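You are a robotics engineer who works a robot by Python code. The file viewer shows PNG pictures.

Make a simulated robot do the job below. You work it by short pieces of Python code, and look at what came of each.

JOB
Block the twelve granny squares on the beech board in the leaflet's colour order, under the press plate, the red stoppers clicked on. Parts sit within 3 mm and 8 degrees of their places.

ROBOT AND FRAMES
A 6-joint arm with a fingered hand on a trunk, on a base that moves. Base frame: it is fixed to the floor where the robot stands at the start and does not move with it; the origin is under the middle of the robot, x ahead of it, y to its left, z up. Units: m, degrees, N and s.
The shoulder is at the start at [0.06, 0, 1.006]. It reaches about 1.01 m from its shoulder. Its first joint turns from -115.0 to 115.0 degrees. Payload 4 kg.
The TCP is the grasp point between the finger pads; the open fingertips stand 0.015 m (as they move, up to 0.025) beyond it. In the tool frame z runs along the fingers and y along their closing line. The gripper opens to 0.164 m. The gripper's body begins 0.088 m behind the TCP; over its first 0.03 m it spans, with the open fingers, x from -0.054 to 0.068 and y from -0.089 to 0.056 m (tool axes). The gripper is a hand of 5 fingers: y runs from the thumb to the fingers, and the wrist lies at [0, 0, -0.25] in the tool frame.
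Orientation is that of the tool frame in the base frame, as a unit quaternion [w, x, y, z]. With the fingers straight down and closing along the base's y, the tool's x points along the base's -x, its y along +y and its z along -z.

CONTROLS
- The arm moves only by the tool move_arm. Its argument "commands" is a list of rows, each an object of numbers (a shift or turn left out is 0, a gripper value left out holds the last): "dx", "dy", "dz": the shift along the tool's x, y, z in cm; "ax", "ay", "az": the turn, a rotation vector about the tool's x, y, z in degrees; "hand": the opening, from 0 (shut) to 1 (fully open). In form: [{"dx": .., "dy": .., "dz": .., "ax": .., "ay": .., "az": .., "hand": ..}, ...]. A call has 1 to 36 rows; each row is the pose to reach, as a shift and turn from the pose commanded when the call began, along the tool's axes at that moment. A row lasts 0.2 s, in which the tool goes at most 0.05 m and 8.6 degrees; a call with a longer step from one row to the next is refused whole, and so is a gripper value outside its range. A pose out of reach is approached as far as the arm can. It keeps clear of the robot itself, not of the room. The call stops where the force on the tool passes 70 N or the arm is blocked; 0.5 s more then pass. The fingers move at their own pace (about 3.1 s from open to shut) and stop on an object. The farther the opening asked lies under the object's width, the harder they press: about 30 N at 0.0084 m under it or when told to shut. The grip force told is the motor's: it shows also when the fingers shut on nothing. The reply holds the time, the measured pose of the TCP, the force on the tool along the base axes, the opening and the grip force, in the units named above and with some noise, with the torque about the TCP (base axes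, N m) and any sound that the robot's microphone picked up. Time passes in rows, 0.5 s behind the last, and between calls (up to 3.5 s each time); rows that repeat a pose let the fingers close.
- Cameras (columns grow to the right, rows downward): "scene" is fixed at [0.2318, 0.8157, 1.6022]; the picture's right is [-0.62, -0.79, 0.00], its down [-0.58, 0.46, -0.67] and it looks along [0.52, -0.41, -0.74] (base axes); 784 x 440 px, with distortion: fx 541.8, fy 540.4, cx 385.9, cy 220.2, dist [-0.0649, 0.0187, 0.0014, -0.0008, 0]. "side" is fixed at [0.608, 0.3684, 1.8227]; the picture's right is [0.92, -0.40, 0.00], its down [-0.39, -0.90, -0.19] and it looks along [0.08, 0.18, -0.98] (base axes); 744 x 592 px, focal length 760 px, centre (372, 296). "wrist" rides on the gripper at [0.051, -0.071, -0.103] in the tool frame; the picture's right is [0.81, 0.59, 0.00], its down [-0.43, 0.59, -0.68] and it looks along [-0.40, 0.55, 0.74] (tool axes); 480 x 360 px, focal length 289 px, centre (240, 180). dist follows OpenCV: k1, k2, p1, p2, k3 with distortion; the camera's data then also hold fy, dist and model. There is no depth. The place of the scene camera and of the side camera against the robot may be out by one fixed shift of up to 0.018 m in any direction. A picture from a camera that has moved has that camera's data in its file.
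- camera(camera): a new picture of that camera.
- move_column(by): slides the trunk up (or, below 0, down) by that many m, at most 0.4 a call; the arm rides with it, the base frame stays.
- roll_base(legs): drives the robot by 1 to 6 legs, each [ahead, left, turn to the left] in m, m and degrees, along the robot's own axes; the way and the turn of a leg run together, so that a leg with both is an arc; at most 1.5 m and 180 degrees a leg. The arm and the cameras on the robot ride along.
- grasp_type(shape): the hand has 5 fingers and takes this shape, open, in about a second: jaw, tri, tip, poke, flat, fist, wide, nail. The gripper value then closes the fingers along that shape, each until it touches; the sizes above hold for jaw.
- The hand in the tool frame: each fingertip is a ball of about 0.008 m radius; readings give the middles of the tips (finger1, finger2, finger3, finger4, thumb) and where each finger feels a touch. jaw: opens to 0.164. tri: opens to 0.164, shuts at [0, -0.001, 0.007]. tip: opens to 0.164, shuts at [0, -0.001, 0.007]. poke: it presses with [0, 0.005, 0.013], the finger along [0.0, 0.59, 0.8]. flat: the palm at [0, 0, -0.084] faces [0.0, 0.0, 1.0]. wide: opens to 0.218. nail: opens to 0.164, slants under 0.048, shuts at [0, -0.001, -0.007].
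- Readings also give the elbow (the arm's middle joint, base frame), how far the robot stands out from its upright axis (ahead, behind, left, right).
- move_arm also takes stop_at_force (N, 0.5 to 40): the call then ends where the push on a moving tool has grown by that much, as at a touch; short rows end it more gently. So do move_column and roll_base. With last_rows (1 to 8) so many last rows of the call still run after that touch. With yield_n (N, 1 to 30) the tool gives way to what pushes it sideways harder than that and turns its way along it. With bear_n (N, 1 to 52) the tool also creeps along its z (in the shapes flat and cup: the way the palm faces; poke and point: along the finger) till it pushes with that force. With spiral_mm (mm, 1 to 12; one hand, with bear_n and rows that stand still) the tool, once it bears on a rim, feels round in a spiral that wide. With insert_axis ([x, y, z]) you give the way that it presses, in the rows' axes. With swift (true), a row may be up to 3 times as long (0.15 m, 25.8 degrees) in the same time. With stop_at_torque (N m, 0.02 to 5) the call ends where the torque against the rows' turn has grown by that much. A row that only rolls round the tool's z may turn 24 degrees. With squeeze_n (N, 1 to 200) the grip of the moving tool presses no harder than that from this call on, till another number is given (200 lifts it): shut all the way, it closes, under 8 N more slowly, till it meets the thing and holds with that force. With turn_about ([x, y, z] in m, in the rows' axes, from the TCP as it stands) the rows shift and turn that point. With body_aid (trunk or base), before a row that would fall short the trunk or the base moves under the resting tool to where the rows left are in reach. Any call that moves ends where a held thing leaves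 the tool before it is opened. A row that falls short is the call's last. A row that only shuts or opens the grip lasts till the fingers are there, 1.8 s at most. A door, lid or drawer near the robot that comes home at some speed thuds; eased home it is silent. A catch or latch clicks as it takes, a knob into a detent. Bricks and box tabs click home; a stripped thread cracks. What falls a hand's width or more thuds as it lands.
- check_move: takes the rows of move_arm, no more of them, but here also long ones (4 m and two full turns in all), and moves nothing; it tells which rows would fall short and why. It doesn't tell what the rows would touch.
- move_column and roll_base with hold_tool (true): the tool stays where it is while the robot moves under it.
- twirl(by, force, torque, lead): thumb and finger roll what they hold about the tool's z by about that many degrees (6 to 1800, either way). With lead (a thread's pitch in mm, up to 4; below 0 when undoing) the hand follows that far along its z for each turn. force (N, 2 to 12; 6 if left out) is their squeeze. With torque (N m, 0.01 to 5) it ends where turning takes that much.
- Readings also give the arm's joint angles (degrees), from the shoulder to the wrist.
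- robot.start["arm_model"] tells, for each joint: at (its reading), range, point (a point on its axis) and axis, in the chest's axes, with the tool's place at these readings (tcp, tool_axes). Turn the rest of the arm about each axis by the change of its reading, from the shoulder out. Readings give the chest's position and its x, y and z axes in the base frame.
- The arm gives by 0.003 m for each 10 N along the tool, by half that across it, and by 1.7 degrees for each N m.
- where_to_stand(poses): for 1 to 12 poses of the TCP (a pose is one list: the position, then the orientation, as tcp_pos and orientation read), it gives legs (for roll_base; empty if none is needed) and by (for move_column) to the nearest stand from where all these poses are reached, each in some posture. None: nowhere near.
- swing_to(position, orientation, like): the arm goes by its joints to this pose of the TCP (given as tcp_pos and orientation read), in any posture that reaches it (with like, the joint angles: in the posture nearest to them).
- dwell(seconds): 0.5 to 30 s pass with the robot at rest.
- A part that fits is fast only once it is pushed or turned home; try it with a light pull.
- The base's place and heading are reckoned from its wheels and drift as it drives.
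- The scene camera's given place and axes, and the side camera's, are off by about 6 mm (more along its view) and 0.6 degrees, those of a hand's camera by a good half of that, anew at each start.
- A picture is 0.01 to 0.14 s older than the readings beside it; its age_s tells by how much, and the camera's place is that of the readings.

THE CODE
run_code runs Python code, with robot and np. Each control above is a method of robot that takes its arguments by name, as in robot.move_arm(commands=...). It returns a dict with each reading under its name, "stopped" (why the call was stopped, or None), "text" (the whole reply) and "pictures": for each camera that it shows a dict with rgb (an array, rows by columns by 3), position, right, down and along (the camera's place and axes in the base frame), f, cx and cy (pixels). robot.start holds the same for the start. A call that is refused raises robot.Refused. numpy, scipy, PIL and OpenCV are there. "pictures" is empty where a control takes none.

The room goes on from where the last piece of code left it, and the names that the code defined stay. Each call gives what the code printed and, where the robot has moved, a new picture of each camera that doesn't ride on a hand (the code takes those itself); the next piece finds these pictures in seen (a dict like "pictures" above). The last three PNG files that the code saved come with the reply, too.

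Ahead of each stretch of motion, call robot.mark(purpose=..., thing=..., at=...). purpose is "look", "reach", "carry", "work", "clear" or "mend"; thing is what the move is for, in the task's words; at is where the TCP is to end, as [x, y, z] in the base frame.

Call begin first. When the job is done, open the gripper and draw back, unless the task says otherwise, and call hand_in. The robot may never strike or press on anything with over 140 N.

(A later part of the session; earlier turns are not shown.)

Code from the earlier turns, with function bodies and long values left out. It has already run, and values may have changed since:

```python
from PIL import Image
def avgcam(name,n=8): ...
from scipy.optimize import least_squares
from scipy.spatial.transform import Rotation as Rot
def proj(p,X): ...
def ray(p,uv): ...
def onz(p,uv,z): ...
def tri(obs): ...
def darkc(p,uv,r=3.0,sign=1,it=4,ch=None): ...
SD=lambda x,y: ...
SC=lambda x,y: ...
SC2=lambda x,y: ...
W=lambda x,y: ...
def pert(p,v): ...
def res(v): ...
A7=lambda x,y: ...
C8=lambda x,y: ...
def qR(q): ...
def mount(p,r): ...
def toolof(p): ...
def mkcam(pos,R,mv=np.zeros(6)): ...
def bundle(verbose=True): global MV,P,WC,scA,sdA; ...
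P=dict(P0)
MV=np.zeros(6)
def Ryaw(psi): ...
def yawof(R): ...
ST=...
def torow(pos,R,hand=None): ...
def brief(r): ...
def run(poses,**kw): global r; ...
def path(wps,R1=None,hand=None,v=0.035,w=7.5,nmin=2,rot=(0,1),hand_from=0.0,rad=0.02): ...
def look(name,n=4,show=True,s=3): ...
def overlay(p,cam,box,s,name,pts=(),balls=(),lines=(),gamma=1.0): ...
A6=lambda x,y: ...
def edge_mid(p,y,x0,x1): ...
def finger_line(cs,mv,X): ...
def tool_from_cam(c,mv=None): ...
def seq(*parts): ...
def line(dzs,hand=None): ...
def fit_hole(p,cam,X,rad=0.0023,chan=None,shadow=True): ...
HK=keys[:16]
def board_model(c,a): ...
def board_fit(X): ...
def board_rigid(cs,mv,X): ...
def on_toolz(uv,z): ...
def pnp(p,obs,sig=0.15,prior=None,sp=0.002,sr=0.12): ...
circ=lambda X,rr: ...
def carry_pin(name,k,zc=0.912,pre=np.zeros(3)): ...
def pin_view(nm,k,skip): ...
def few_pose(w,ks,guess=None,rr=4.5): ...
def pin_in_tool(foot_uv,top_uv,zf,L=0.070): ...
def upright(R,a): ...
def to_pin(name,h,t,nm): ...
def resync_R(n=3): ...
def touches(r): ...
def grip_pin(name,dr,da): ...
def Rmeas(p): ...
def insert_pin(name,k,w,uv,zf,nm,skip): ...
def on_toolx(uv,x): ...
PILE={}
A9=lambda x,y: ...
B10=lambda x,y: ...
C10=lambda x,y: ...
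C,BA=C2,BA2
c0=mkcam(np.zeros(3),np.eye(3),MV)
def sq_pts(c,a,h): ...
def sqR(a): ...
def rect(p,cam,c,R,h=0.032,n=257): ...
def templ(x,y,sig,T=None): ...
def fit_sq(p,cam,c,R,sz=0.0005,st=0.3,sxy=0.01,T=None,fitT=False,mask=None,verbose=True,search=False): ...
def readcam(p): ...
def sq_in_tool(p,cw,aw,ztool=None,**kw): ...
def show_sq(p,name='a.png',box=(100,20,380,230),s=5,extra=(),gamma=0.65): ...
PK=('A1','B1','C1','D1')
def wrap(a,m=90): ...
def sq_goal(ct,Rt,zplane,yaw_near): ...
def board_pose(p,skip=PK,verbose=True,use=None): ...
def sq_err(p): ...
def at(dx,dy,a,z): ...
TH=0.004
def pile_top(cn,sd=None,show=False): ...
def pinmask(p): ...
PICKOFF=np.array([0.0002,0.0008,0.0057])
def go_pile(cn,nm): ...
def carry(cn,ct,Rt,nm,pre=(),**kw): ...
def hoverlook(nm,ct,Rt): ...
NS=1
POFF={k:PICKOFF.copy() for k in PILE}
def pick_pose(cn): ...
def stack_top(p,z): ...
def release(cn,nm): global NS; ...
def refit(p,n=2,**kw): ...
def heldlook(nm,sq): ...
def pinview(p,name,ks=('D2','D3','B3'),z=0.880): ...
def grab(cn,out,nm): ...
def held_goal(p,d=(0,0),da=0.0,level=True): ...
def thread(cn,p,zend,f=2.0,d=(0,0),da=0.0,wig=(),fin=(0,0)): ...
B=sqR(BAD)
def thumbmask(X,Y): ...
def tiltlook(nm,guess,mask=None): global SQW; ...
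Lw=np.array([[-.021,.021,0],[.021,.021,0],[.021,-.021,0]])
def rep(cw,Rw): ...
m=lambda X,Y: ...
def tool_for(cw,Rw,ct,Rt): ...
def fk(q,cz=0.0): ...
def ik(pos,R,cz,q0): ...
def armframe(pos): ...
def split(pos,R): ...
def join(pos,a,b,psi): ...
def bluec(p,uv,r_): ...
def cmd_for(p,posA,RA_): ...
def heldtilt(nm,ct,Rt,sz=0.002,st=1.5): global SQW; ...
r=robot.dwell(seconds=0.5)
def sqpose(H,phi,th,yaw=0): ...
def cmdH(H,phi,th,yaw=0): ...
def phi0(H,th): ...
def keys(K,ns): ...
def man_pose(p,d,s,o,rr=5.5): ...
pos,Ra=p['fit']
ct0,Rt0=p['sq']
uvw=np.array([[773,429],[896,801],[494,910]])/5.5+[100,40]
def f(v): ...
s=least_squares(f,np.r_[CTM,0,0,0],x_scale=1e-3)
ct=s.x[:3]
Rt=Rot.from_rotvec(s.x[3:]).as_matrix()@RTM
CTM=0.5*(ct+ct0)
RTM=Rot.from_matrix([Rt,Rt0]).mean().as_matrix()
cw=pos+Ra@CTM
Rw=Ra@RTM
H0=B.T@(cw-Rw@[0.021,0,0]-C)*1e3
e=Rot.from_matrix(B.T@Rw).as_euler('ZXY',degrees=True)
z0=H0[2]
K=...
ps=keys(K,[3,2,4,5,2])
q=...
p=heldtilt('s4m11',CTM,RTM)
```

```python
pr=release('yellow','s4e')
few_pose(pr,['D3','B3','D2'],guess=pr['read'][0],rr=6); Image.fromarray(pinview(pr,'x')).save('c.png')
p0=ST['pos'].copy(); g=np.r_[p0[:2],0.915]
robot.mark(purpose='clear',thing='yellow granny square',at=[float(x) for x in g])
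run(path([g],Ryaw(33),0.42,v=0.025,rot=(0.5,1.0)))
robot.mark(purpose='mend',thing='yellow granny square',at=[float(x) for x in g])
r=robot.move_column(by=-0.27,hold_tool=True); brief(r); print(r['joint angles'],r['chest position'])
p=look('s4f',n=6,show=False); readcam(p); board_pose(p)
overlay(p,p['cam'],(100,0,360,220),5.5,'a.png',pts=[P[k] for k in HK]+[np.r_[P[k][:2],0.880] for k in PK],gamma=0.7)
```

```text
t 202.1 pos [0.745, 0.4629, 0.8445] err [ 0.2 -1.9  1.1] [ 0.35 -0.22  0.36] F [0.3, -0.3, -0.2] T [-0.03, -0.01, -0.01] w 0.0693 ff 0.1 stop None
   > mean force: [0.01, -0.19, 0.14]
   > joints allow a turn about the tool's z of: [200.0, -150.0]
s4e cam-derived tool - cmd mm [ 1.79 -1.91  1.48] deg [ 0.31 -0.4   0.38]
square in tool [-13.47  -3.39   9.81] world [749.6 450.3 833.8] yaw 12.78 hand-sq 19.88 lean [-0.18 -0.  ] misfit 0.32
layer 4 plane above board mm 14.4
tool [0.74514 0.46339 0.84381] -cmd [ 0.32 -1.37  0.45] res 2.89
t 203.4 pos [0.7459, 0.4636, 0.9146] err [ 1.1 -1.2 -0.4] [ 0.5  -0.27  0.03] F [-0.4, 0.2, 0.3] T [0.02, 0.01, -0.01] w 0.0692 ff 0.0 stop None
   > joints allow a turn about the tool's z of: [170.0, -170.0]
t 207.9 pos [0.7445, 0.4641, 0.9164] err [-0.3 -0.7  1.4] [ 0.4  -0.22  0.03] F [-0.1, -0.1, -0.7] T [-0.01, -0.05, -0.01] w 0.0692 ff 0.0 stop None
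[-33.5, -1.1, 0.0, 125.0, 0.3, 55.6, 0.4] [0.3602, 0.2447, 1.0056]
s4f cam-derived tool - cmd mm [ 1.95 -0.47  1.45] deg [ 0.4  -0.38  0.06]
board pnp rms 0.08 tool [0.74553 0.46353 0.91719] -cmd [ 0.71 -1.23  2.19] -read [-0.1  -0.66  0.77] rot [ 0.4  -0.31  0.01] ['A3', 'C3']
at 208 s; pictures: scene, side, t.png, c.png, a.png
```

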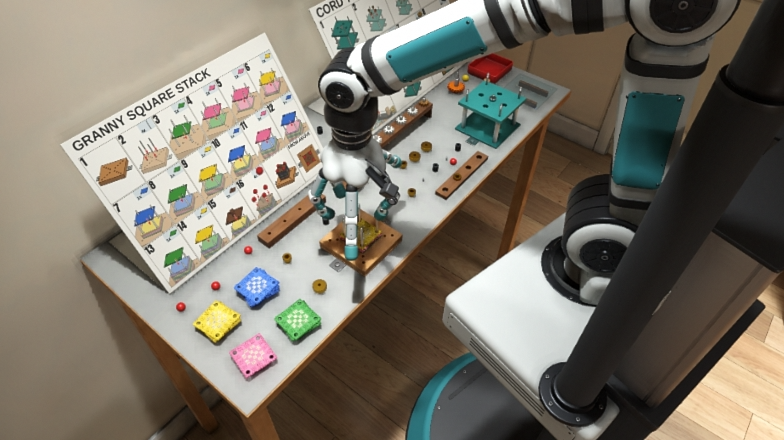

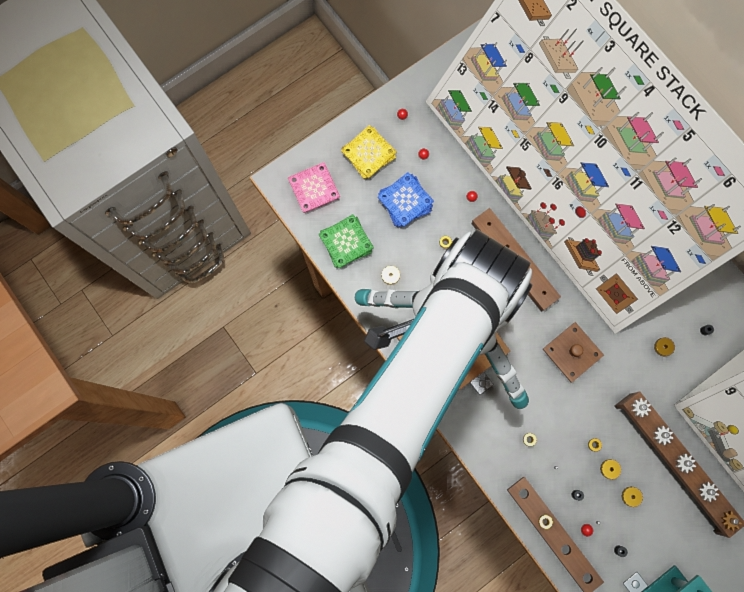

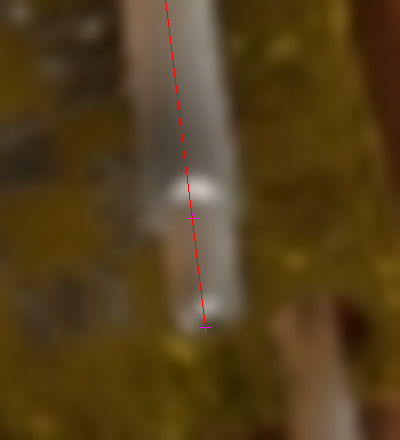

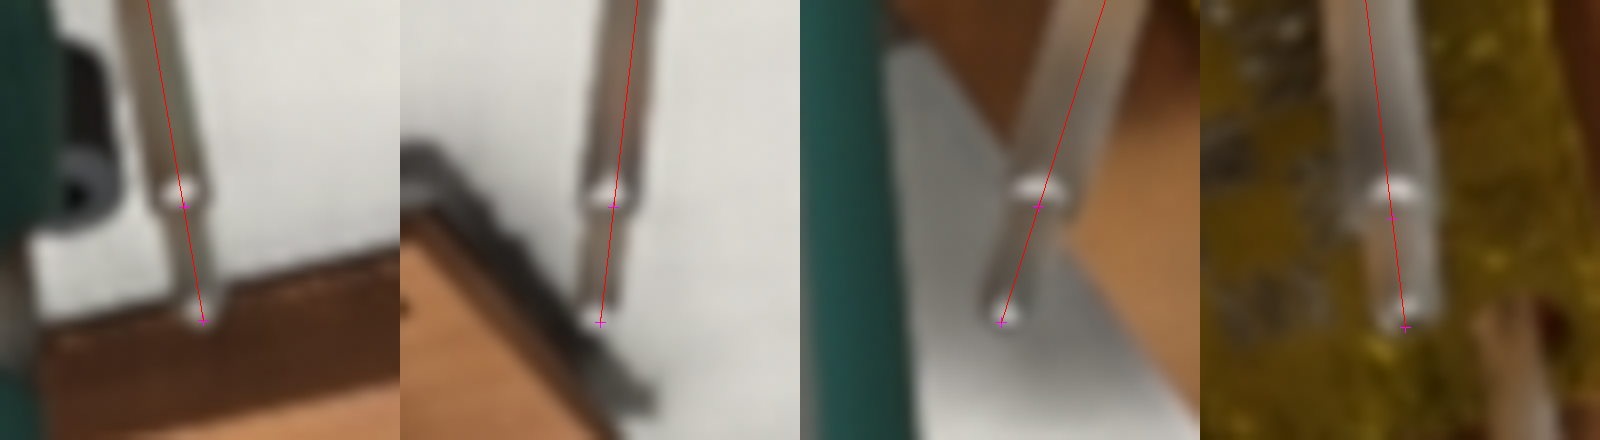

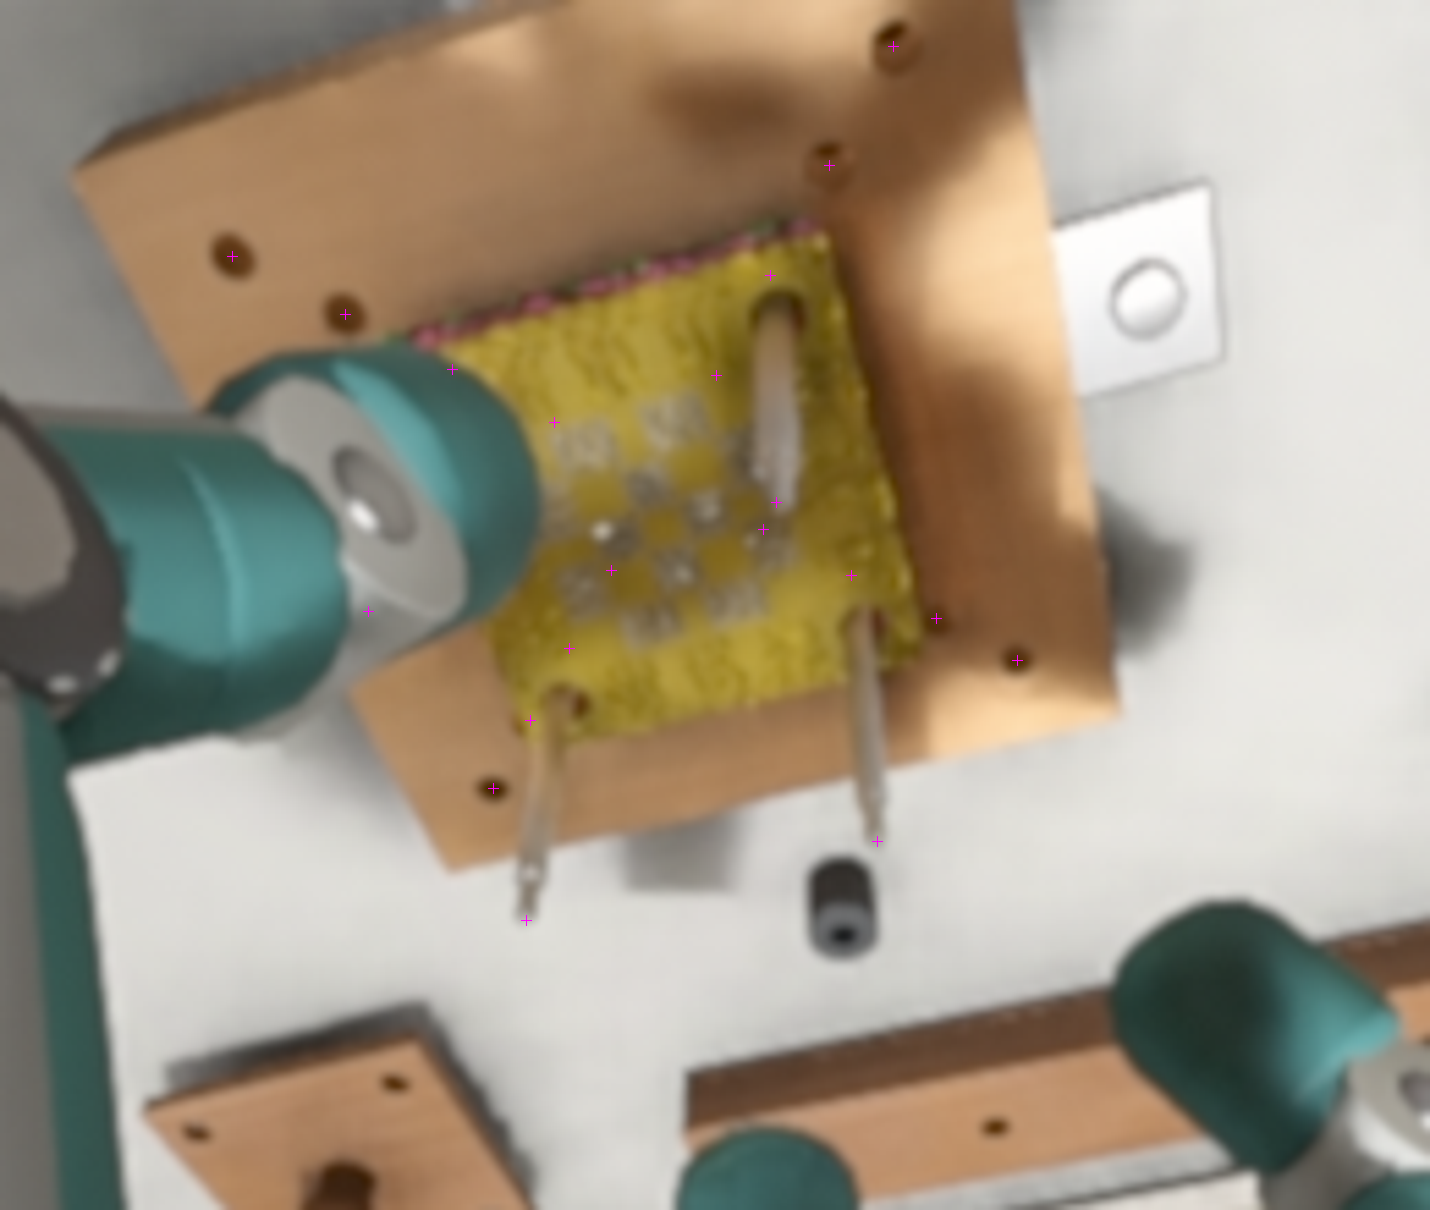

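```python
ST['R']=Rot.from_rotvec(np.radians([0.15,-0.12,0])).as_matrix()@ST['R']; ST['pos']=ST['pos']+[0.0002,0,0.0007]
TGT=np.array([-0.0060,-0.0012,0.0068]); SQT=np.array([-0.0060,-0.0009,0])
sd=avgcam('side',8)
for cn in PILE: pile_top(cn,sd)
def go_pile(cn,nm):
    g,R=pick_pose(cn); p0=ST['pos'].copy()
    robot.mark(purpose='reach',thing=cn+' granny square',at=[float(x) for x in g])
    w=[np.r_[p0[:2],0.924]] if p0[2]<0.905 else [np.r_[p0[:2]*0.6+g[:2]*0.4,0.918]]
    ps=seq(lambda:path(w+[np.r_[g[:2],0.885],g+[0,0,0.012]],R,0.42,v=0.042,rot=(0.25,0.85)),lambda:line([-0.007,-0.0105,-0.012]))
    run(ps); p=look(nm,show=False); q=PILE[cn]
    out=sq_in_tool(p,q['c']-[0,0,0.002],q['a'],sz=0.002); show_sq(p,'a.png',box=(100,40,340,240),s=4); return p,out
POFF['blue']=PICKOFF+[0.0008,0.0006,-0.0012]
p,out=go_pile('blue','s5a')
```

```text
green top [674.2 635.6 818.8] shift [ 0.  -1.1] yaw 7.6 expected 7.4 misfit 0.19
pink top [663.8 725.7 814.8] shift [-2.3 -0.3] yaw 0.3 expected 0.5 misfit 0.21
yellow top [754.6 742.  818.8] shift [ 1.  -0.4] yaw 20.7 expected 20.1 misfit 0.24
blue top [772.5 656.3 822.8] shift [-0.4 -0.5] yaw 16.4 expected 16.3 misfit 0.18
t 210.6 pos [0.7711, 0.6631, 0.8296] err [ 0.2 -0.   2.3] [ 0.2  -0.11  0.1 ] F [-0.5, 0.1, 0.2] T [0.01, 0.0, -0.01] w 0.0692 ff 0.2 stop None
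   > joints allow a turn about the tool's z of: [150.0, -180.0]
s5a cam-derived tool - cmd mm [ 0.18 -1.02  0.72] deg [ 0.05 -0.21 -0.09]
square in tool [-6.09 -1.36  6.63] world [773.4 656.8 822.2] yaw 16.21 hand-sq 18.16 lean [-0.02 -0.  ] misfit 0.21
at 211 s; pictures: scene, side, a.png
```

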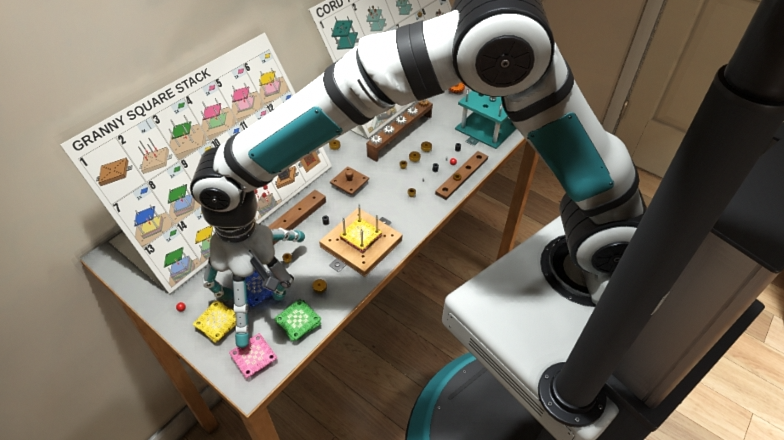

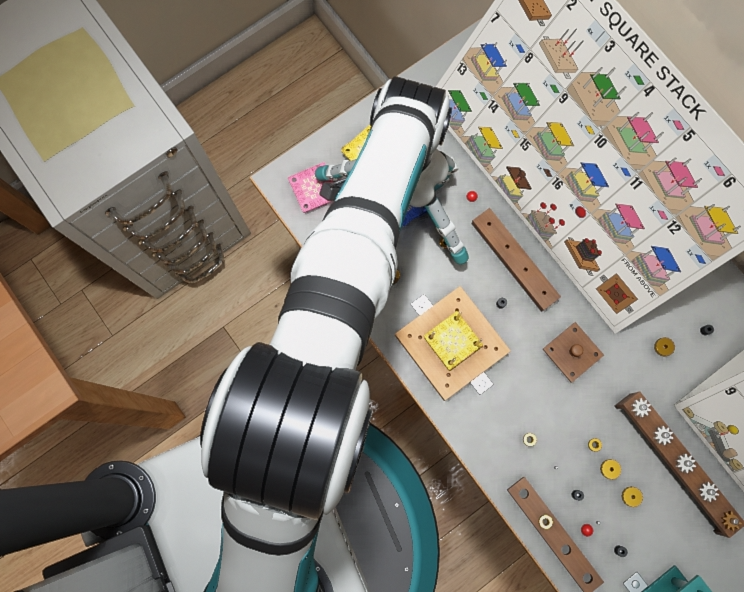

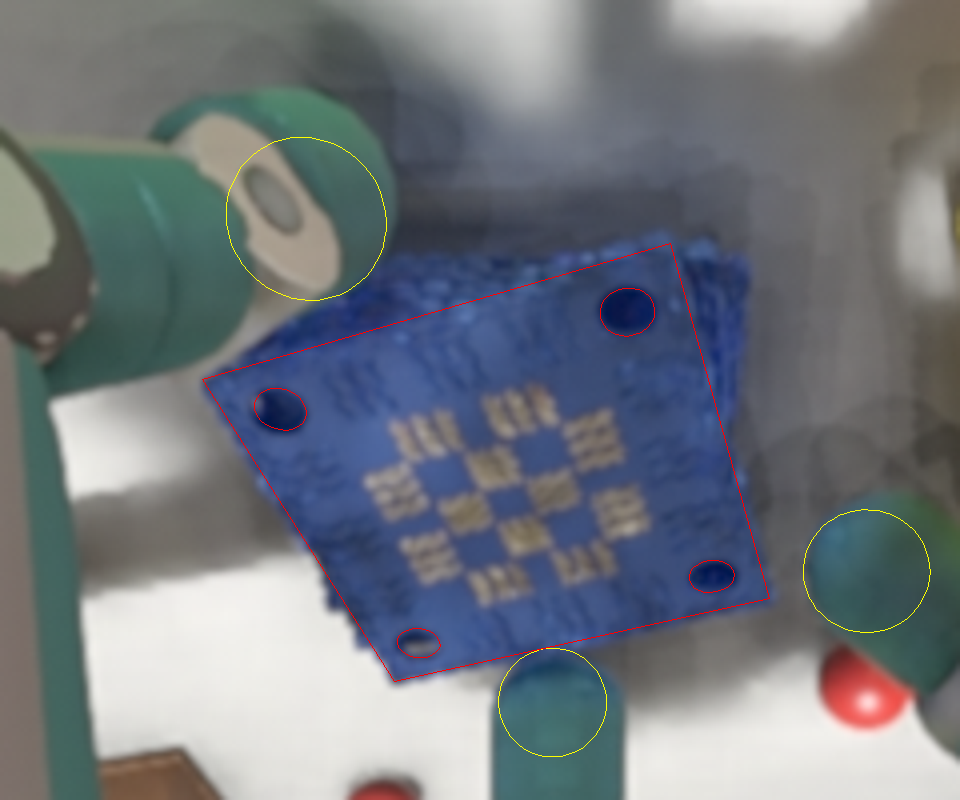

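```python
def close_on(cn,out,nm):
    ct,Rt,cw,aw=out; d=ct-TGT; POFF[cn]=POFF[cn]+0.6*ST['R']@d
    d[:2]*=(np.linalg.norm(d[:2])>0.0014); d[2]*=(abs(d[2])>0.0007)*0.8
    g=ST['pos']+ST['R']@d; R=ST['R']
    robot.mark(purpose='reach',thing=cn+' granny square',at=[float(x) for x in g])
    run(([(g,R,0.42)] if np.abs(d).max()>0 else [])+[(g,R,0.0)]*2,squeeze_n=6)
    p=look(nm,n=3,show=False); out=sq_in_tool(p,cw,aw,sz=0.002,st=0.4); show_sq(p,'b.png',box=(100,40,340,240),s=4)
    ok=touches(r)==3 and 0.0056<out[0][2]<0.0079 and r['finger_force']>3 and np.degrees(np.linalg.norm(out[1][:2,2]))<1.5
    print('hold ok',ok,touches(r)); return ok,p,out
def take(cn,out,nm):
    PILE[cn]['n']-=1
    p,out=carry(cn,out[0],out[1],nm); out=refit(p,1,sz=0.002,st=0.4); show_sq(p,'a.png',box=(100,0,360,240),s=4.5); return p,out
ok,p,out=close_on('blue',out,'s5b')
if ok: p,out=take('blue',out,'s5c')
```

```text
t 211.9 pos [0.7711, 0.6631, 0.8298] err [ 0.2 -0.   2.5] [ 0.2  -0.11  0.1 ] F [0.3, -1.0, -0.2] T [0.02, 0.02, -0.01] w 0.0555 ff 6.7 stop None
   > mean force: [0.04, 0.3, 0.19]
   > touch: [-, [0.0152, 0.0259, 0.0061], [-0.0189, 0.0242, 0.0072], -, [-0.0023, -0.0294, 0.0065]]
   > joints allow a turn about the tool's z of: [150.0, -180.0]
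s5b cam-derived tool - cmd mm [ 0.19 -1.    0.73] deg [ 0.05 -0.22 -0.09]
square in tool [-5.74 -1.58  6.75] world [773.  657.  822.2] yaw 16.31 hand-sq 18.06 lean [-0.04 -0.15] misfit 0.21
hold ok True 3
t 215.0 pos [0.7466, 0.4569, 0.8964] err [-0.5 -0.6 -0.8] [-0.01 -0.26  0.42] F [-0.2, -0.4, -0.2] T [0.03, 0.06, -0.01] w 0.0555 ff 5.9 stop None
   > touch: [-, [0.0134, 0.0254, 0.0064], [-0.0199, 0.0242, 0.0073], -, [-0.0022, -0.0294, 0.0057]]
   > joints allow a turn about the tool's z of: [170.0, -170.0]
s5c cam-derived tool - cmd mm [ 0.56 -0.88 -0.7 ] deg [-0.1  -0.29  0.41]
square in tool [-6.45 -1.23  7.15] world [749.5 450.6 889.3] yaw 12.36 hand-sq 18.97 lean [ 0.03 -0.17] misfit 0.21
board pnp rms 0.04 tool [0.74709 0.45671 0.89706] -cmd [-0.06 -0.79 -0.18] -read [-0.07 -0.05  0.59] rot [-0.06 -0.27  0.43] ['A3', 'C2', 'C3']
square - pins: mm [ 0.19  0.29 70.52] deg -0.48
square in tool [-6.45 -1.23  7.14] world [749.5 450.6 889.3] yaw 12.46 hand-sq 18.87 lean [ 0.04 -0.41] misfit 0.21
square - pins: mm [ 0.18  0.29 70.53] deg -0.38
at 215 s; pictures: scene, side, b.png, a.png
```

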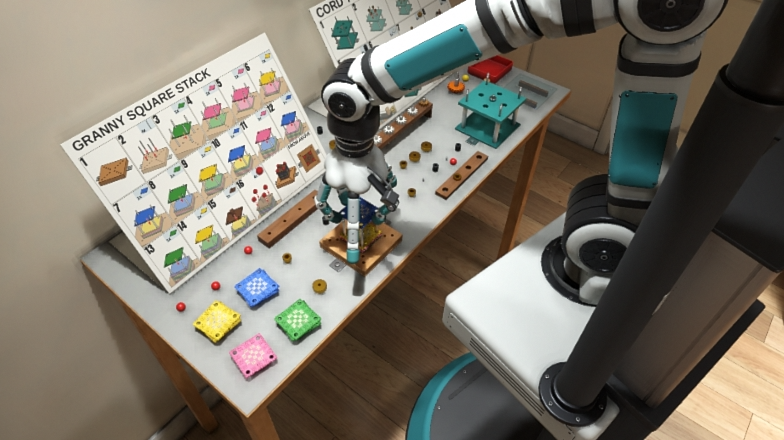

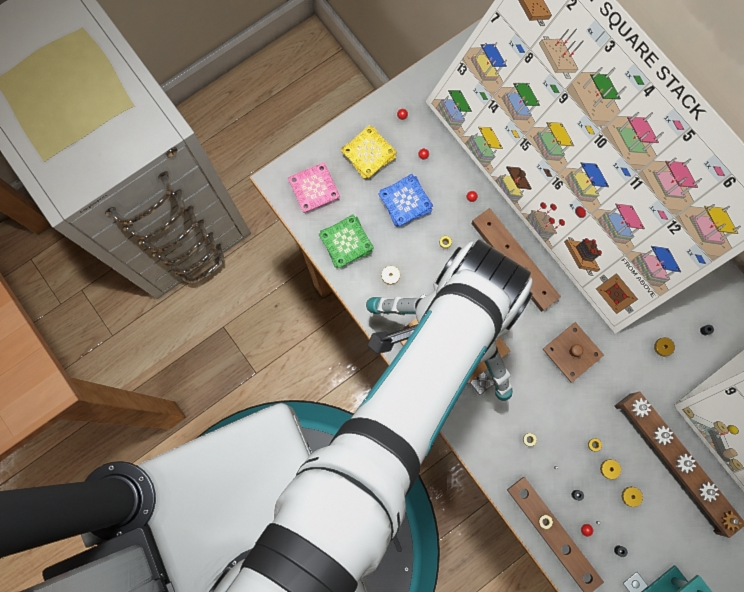

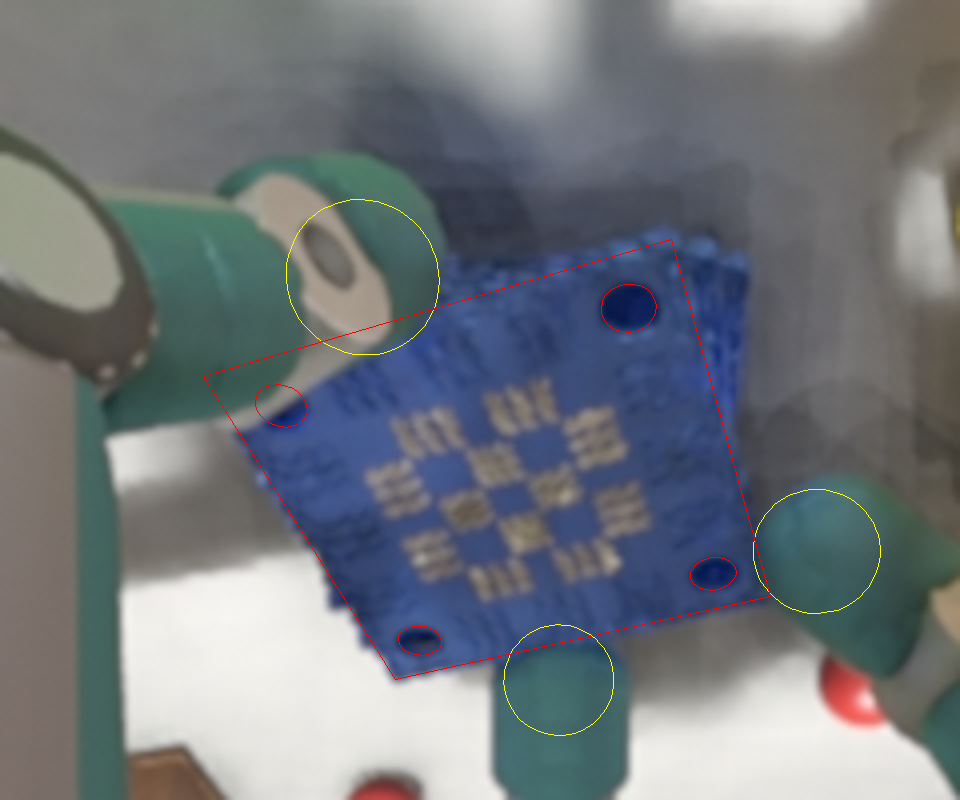

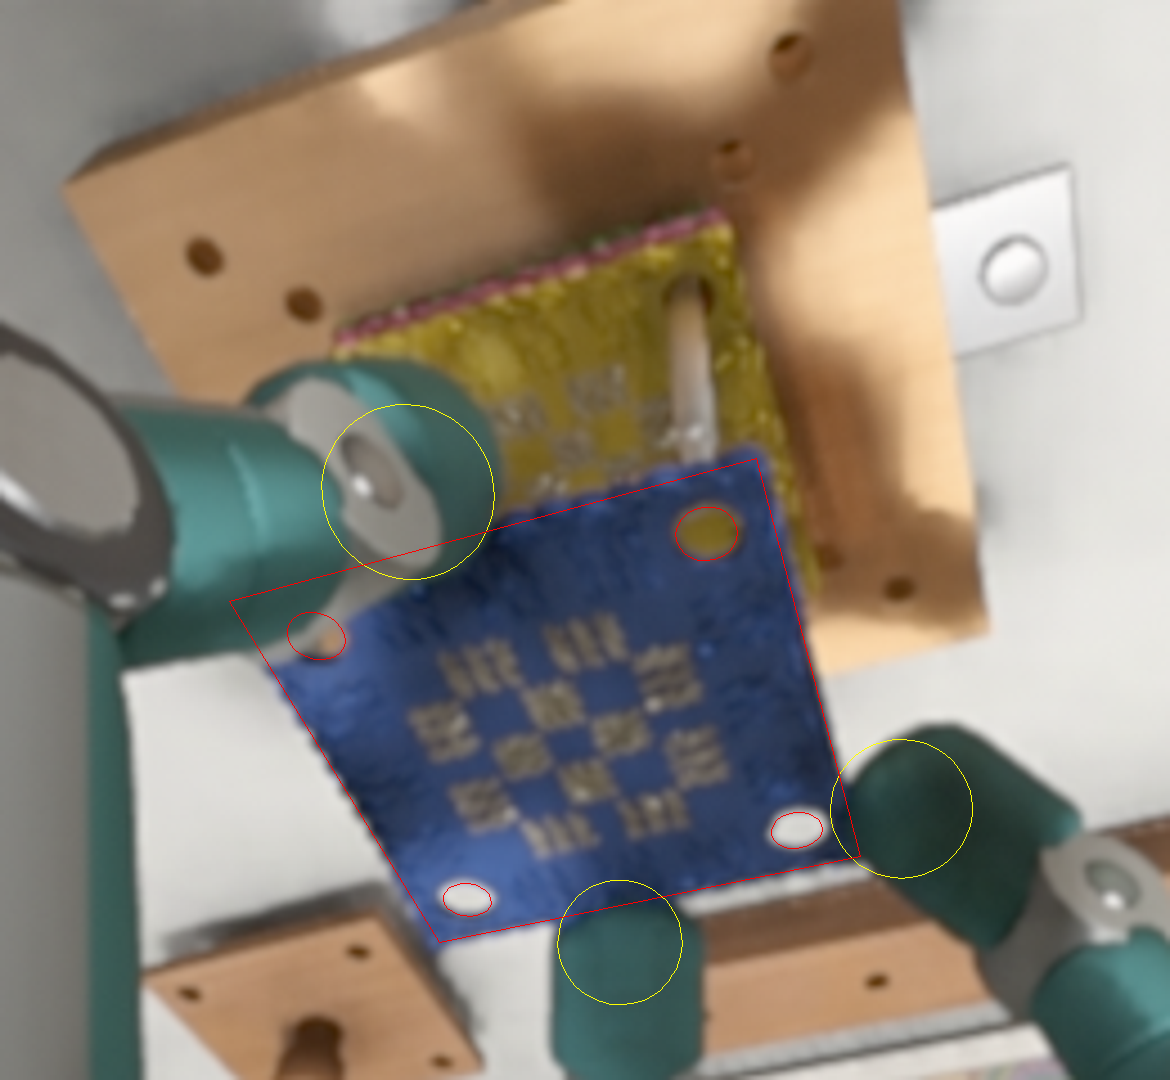

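```python
def zlayer(k): return C[2]+0.002+TH*(k-1)
thread('blue',p,zlayer(5)+0.0012,f=2.0)
p2=heldlook('s5d',p['sq'])
```

```text
t 219.0 pos [0.7475, 0.4566, 0.8461] err [ 0.7 -0.8  0.2] [ 0.14 -0.21  0.03] F [1.1, -0.1, 0.3] T [-0.02, 0.02, -0.01] w 0.0551 ff 6.2 stop None
   > touch: [-, [0.0133, 0.0261, 0.0065], [-0.0192, 0.0239, 0.0062], -, [-0.0017, -0.029, 0.0061]]
   > joints allow a turn about the tool's z of: [170.0, -170.0]
s5d cam-derived tool - cmd mm [ 0.03 -2.51  1.08] deg [-0.01 -0.27  0.02]
square in tool [-5.94 -1.81  6.38] world [748.8 449.7 840.2] yaw 12.61 hand-sq 18.72 lean [-0.05 -0.2 ] misfit 0.22
square - pins: mm [-0.48 -0.54 20.76] deg -0.25
at 219 s; pictures: scene, side, a.png
```

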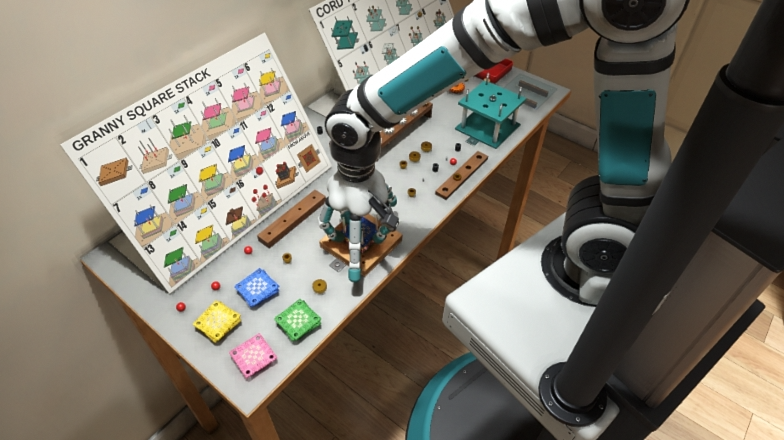

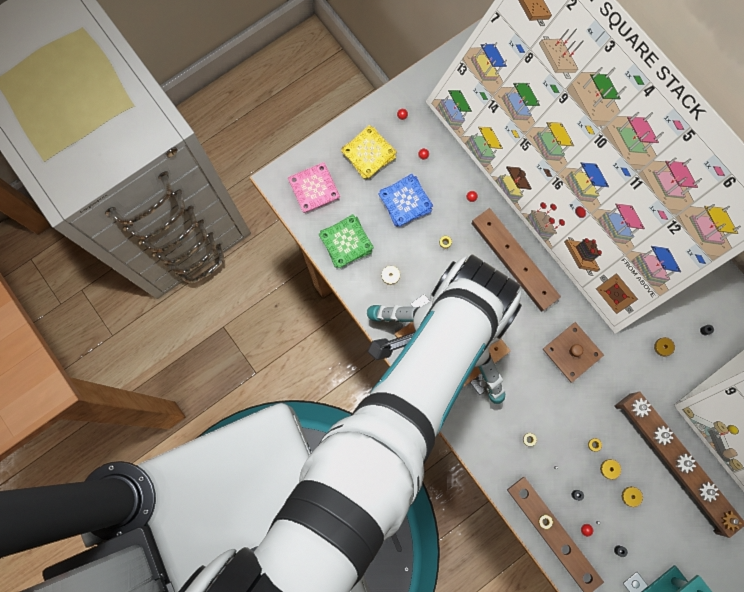

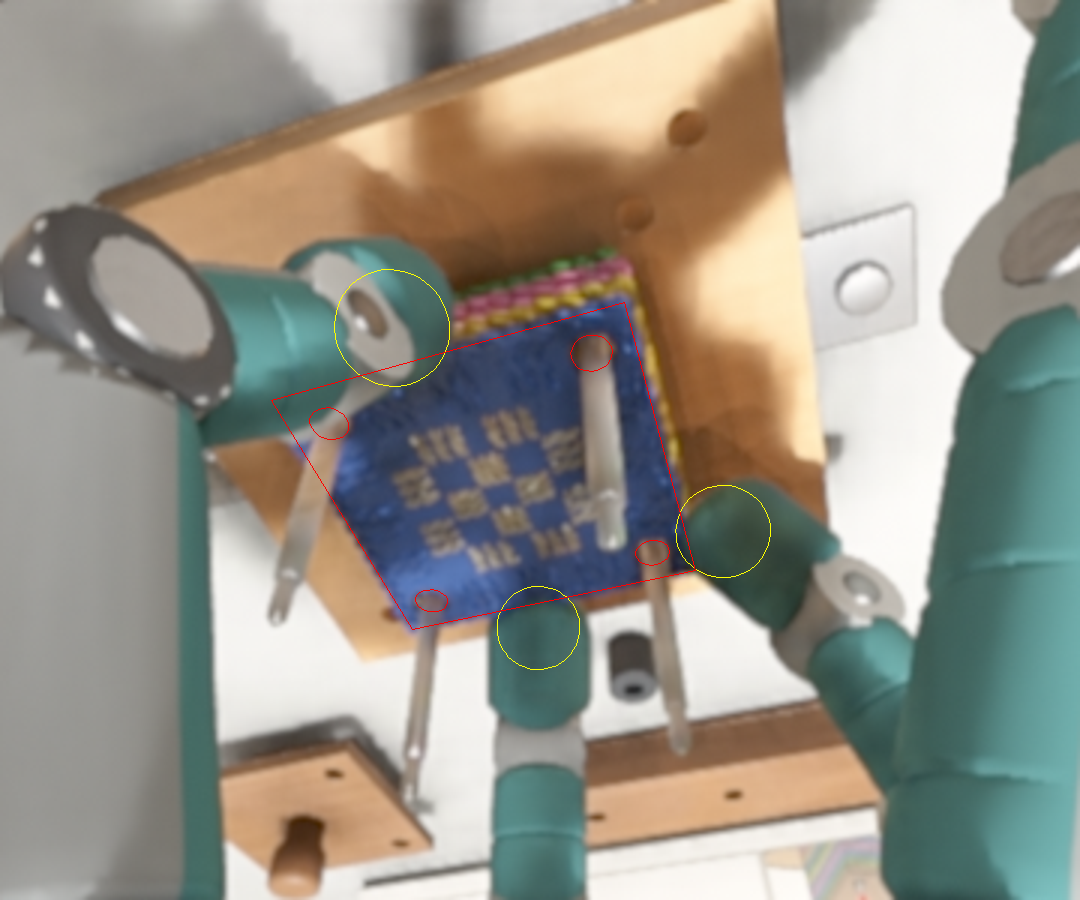

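```python
def release(cn,nm):
    global NS
    robot.mark(purpose='clear',thing=cn+' granny square',at=[float(x) for x in ST['pos']])
    run([(ST['pos'],ST['R'],0.42)]); NS+=1
    p=look(nm,show=False); o=stack_top(p,zlayer(NS)); h=(o[2][2]-zlayer(NS))*1e3; tilt=np.degrees(np.linalg.norm((p['read'][1]@o[1])[:2,2]))
    print('layer',NS,'plane above board mm',round((o[2][2]-C[2])*1e3,1),'off',round(h,1),'tilt',round(tilt,1))
    pos,R=p['read']; show_sq(p,'b.png',box=(100,20,360,300),s=3.5,extra=[R.T@(np.r_[P[k][:2],0.880]-pos) for k in PK]); return abs(h)<2.2 and tilt<1.2,p
def piles():
    sd=avgcam('side',8)
    for cn in PILE:
        if PILE[cn]['n']>0: pile_top(cn,sd)
POFF['green']=np.array([0.0008,0.0009,0.0047])
piles(); ok,pr=release('blue','s5e')
if ok: p,out=go_pile('green','s6a')
```

```text
green top [674.2 635.6 818.8] shift [ 0.  -1.1] yaw 7.6 expected 7.4 misfit 0.19
pink top [663.8 725.7 814.8] shift [-2.3 -0.3] yaw 0.2 expected 0.5 misfit 0.22
yellow top [754.6 742.  818.8] shift [ 1.  -0.4] yaw 20.7 expected 20.1 misfit 0.24
blue top [772.8 656.5 818.8] shift [-0.1 -0.2] yaw 7.9 expected 7.3 misfit 0.2
t 220.7 pos [0.7475, 0.4566, 0.8463] err [ 0.7 -0.8  0.4] [ 0.14 -0.21  0.03] F [-0.3, 0.6, 0.7] T [0.03, -0.01, 0.02] w 0.067 ff 0.0 stop None
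   > mean force: [0.04, 0.13, 0.1]
   > joints allow a turn about the tool's z of: [170.0, -170.0]
s5e cam-derived tool - cmd mm [-0.07 -2.51  1.18] deg [-0.01 -0.27  0.02]
square in tool [-6.25 -1.91  8.01] world [748.8 449.4 838.7] yaw 12.65 hand-sq 18.68 lean [-0.09 -0.07] misfit 0.22
layer 5 plane above board mm 19.3 off 1.3 tilt 0.1
t 223.7 pos [0.6746, 0.6419, 0.8243] err [ 1.4 -0.4  0.8] [ 0.13 -0.22  0.59] F [0.2, -0.3, -0.3] T [0.02, -0.04, 0.0] w 0.0672 ff 0.0 stop None
   > joints allow a turn about the tool's z of: [140.0, -200.0]
s6a cam-derived tool - cmd mm [ 0.73 -2.14 -0.1 ] deg [ 0.   -0.27  0.49]
square in tool [-5.1  -1.63  7.01] world [675.1 635.7 816.8] yaw 7.57 hand-sq 18.53 lean [-0.2  -0.11] misfit 0.18
at 224 s; pictures: scene, side, b.png, a.png
```

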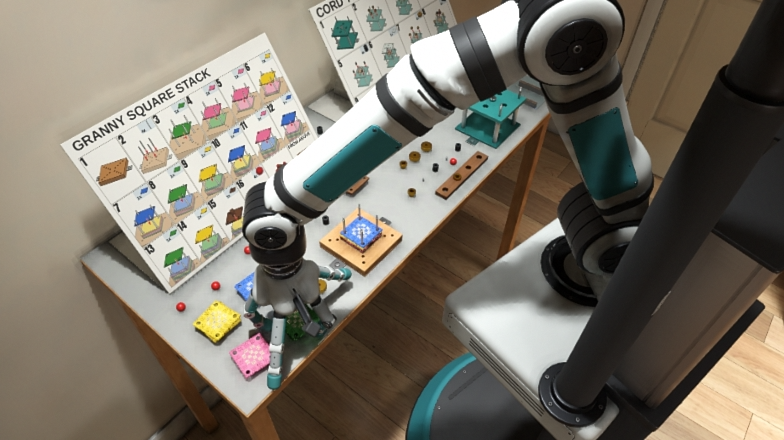

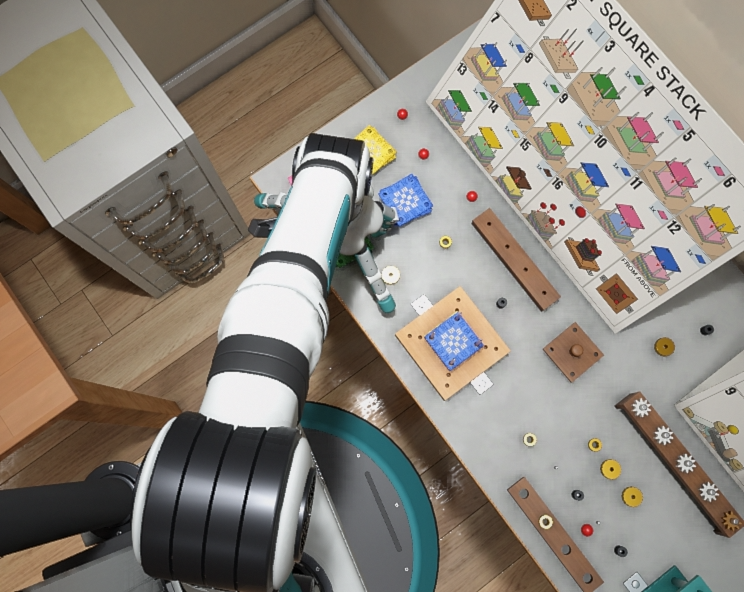

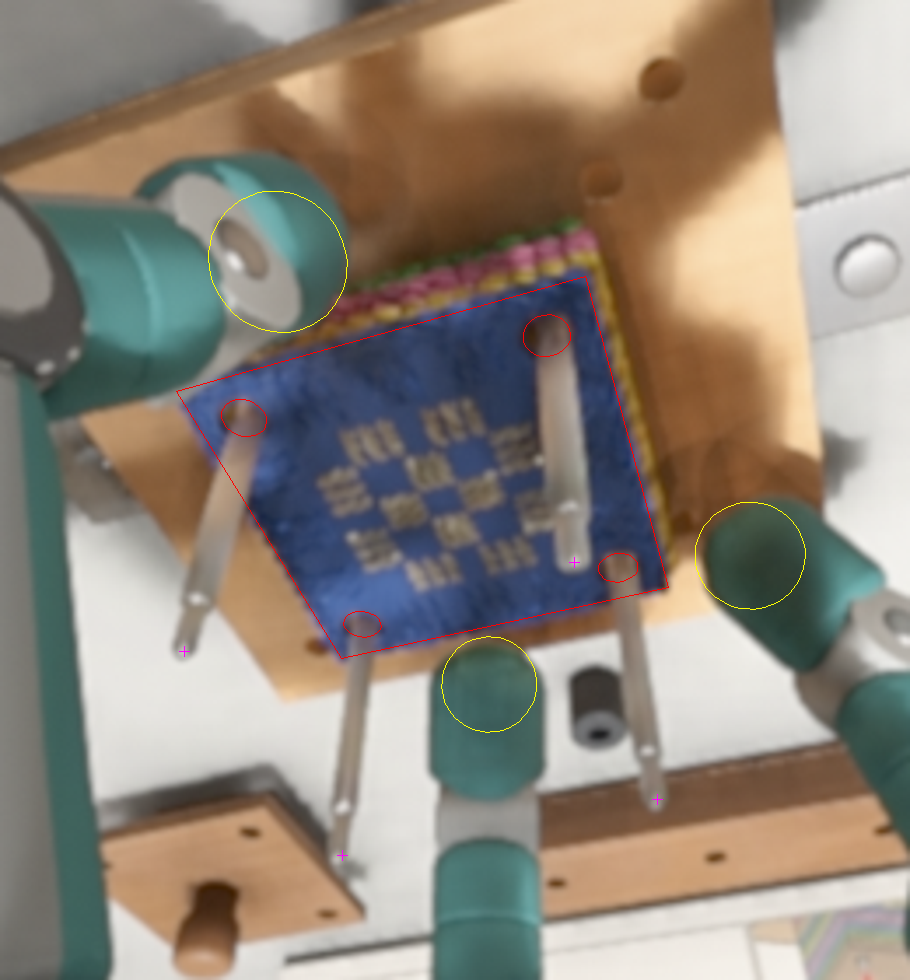

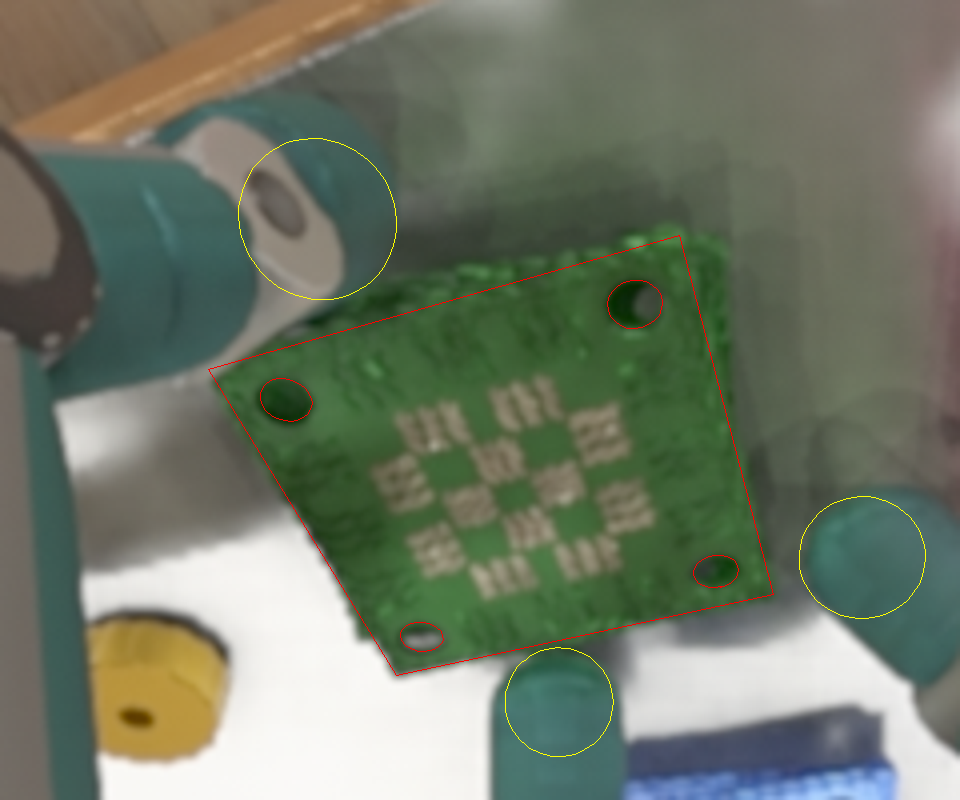

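```python
ok,p,out=close_on('green',out,'s6b')
if ok: p,out=take('green',out,'s6c')
```

```text
t 225.0 pos [0.6745, 0.6418, 0.8243] err [ 1.3 -0.5  0.8] [ 0.13 -0.22  0.59] F [-0.1, 0.2, 0.0] T [0.0, 0.0, -0.02] w 0.0554 ff 5.8 stop None
   > mean force: [0.04, -0.24, 0.45]
   > touch: [-, [0.0135, 0.0258, 0.0059], [-0.0195, 0.0228, 0.0072], -, [-0.0015, -0.0297, 0.0076]]
   > joints allow a turn about the tool's z of: [140.0, -200.0]
s6b cam-derived tool - cmd mm [ 0.74 -2.23 -0.09] deg [ 0.01 -0.28  0.49]
square in tool [-5.72 -2.46  6.59] world [674.6 634.7 817.3] yaw 7.17 hand-sq 18.93 lean [-0.24 -1.16] misfit 0.19
hold ok True 3
t 228.2 pos [0.7487, 0.4576, 0.8981] err [ 0.9 -0.3  1. ] [-0.    0.   -0.04] F [-0.4, -1.3, -0.1] T [0.0, 0.04, -0.01] w 0.0548 ff 6.0 stop None
   > touch: [-, [0.0136, 0.0254, 0.0055], [-0.0185, 0.0227, 0.0072], -, [-0.0021, -0.03, 0.0066]]
   > joints allow a turn about the tool's z of: [170.0, -170.0]
s6c cam-derived tool - cmd mm [ 0.57 -0.85  1.06] deg [-0.19 -0.03  0.  ]
square in tool [-5.68 -2.49  6.43] world [749.4 451.2 891.7] yaw 12.31 hand-sq 19.46 lean [ 0.1  -0.51] misfit 0.2
board pnp rms 0.05 tool [0.7486  0.45634 0.89818] -cmd [ 0.79 -1.59  1.09] -read [ 0.06 -1.    0.06] rot [-0.12 -0.01 -0.01] ['A3', 'C2', 'C3']
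square - pins: mm [ 0.24 -0.09 72.35] deg -0.53
square in tool [-5.62 -2.55  6.32] world [749.3 451.2 891.8] yaw 12.43 hand-sq 19.34 lean [ 0.15 -0.83] misfit 0.2
square - pins: mm [ 1.600e-01 -7.000e-02  7.246e+01] deg -0.41
at 228 s; pictures: scene, side, b.png, a.png
```

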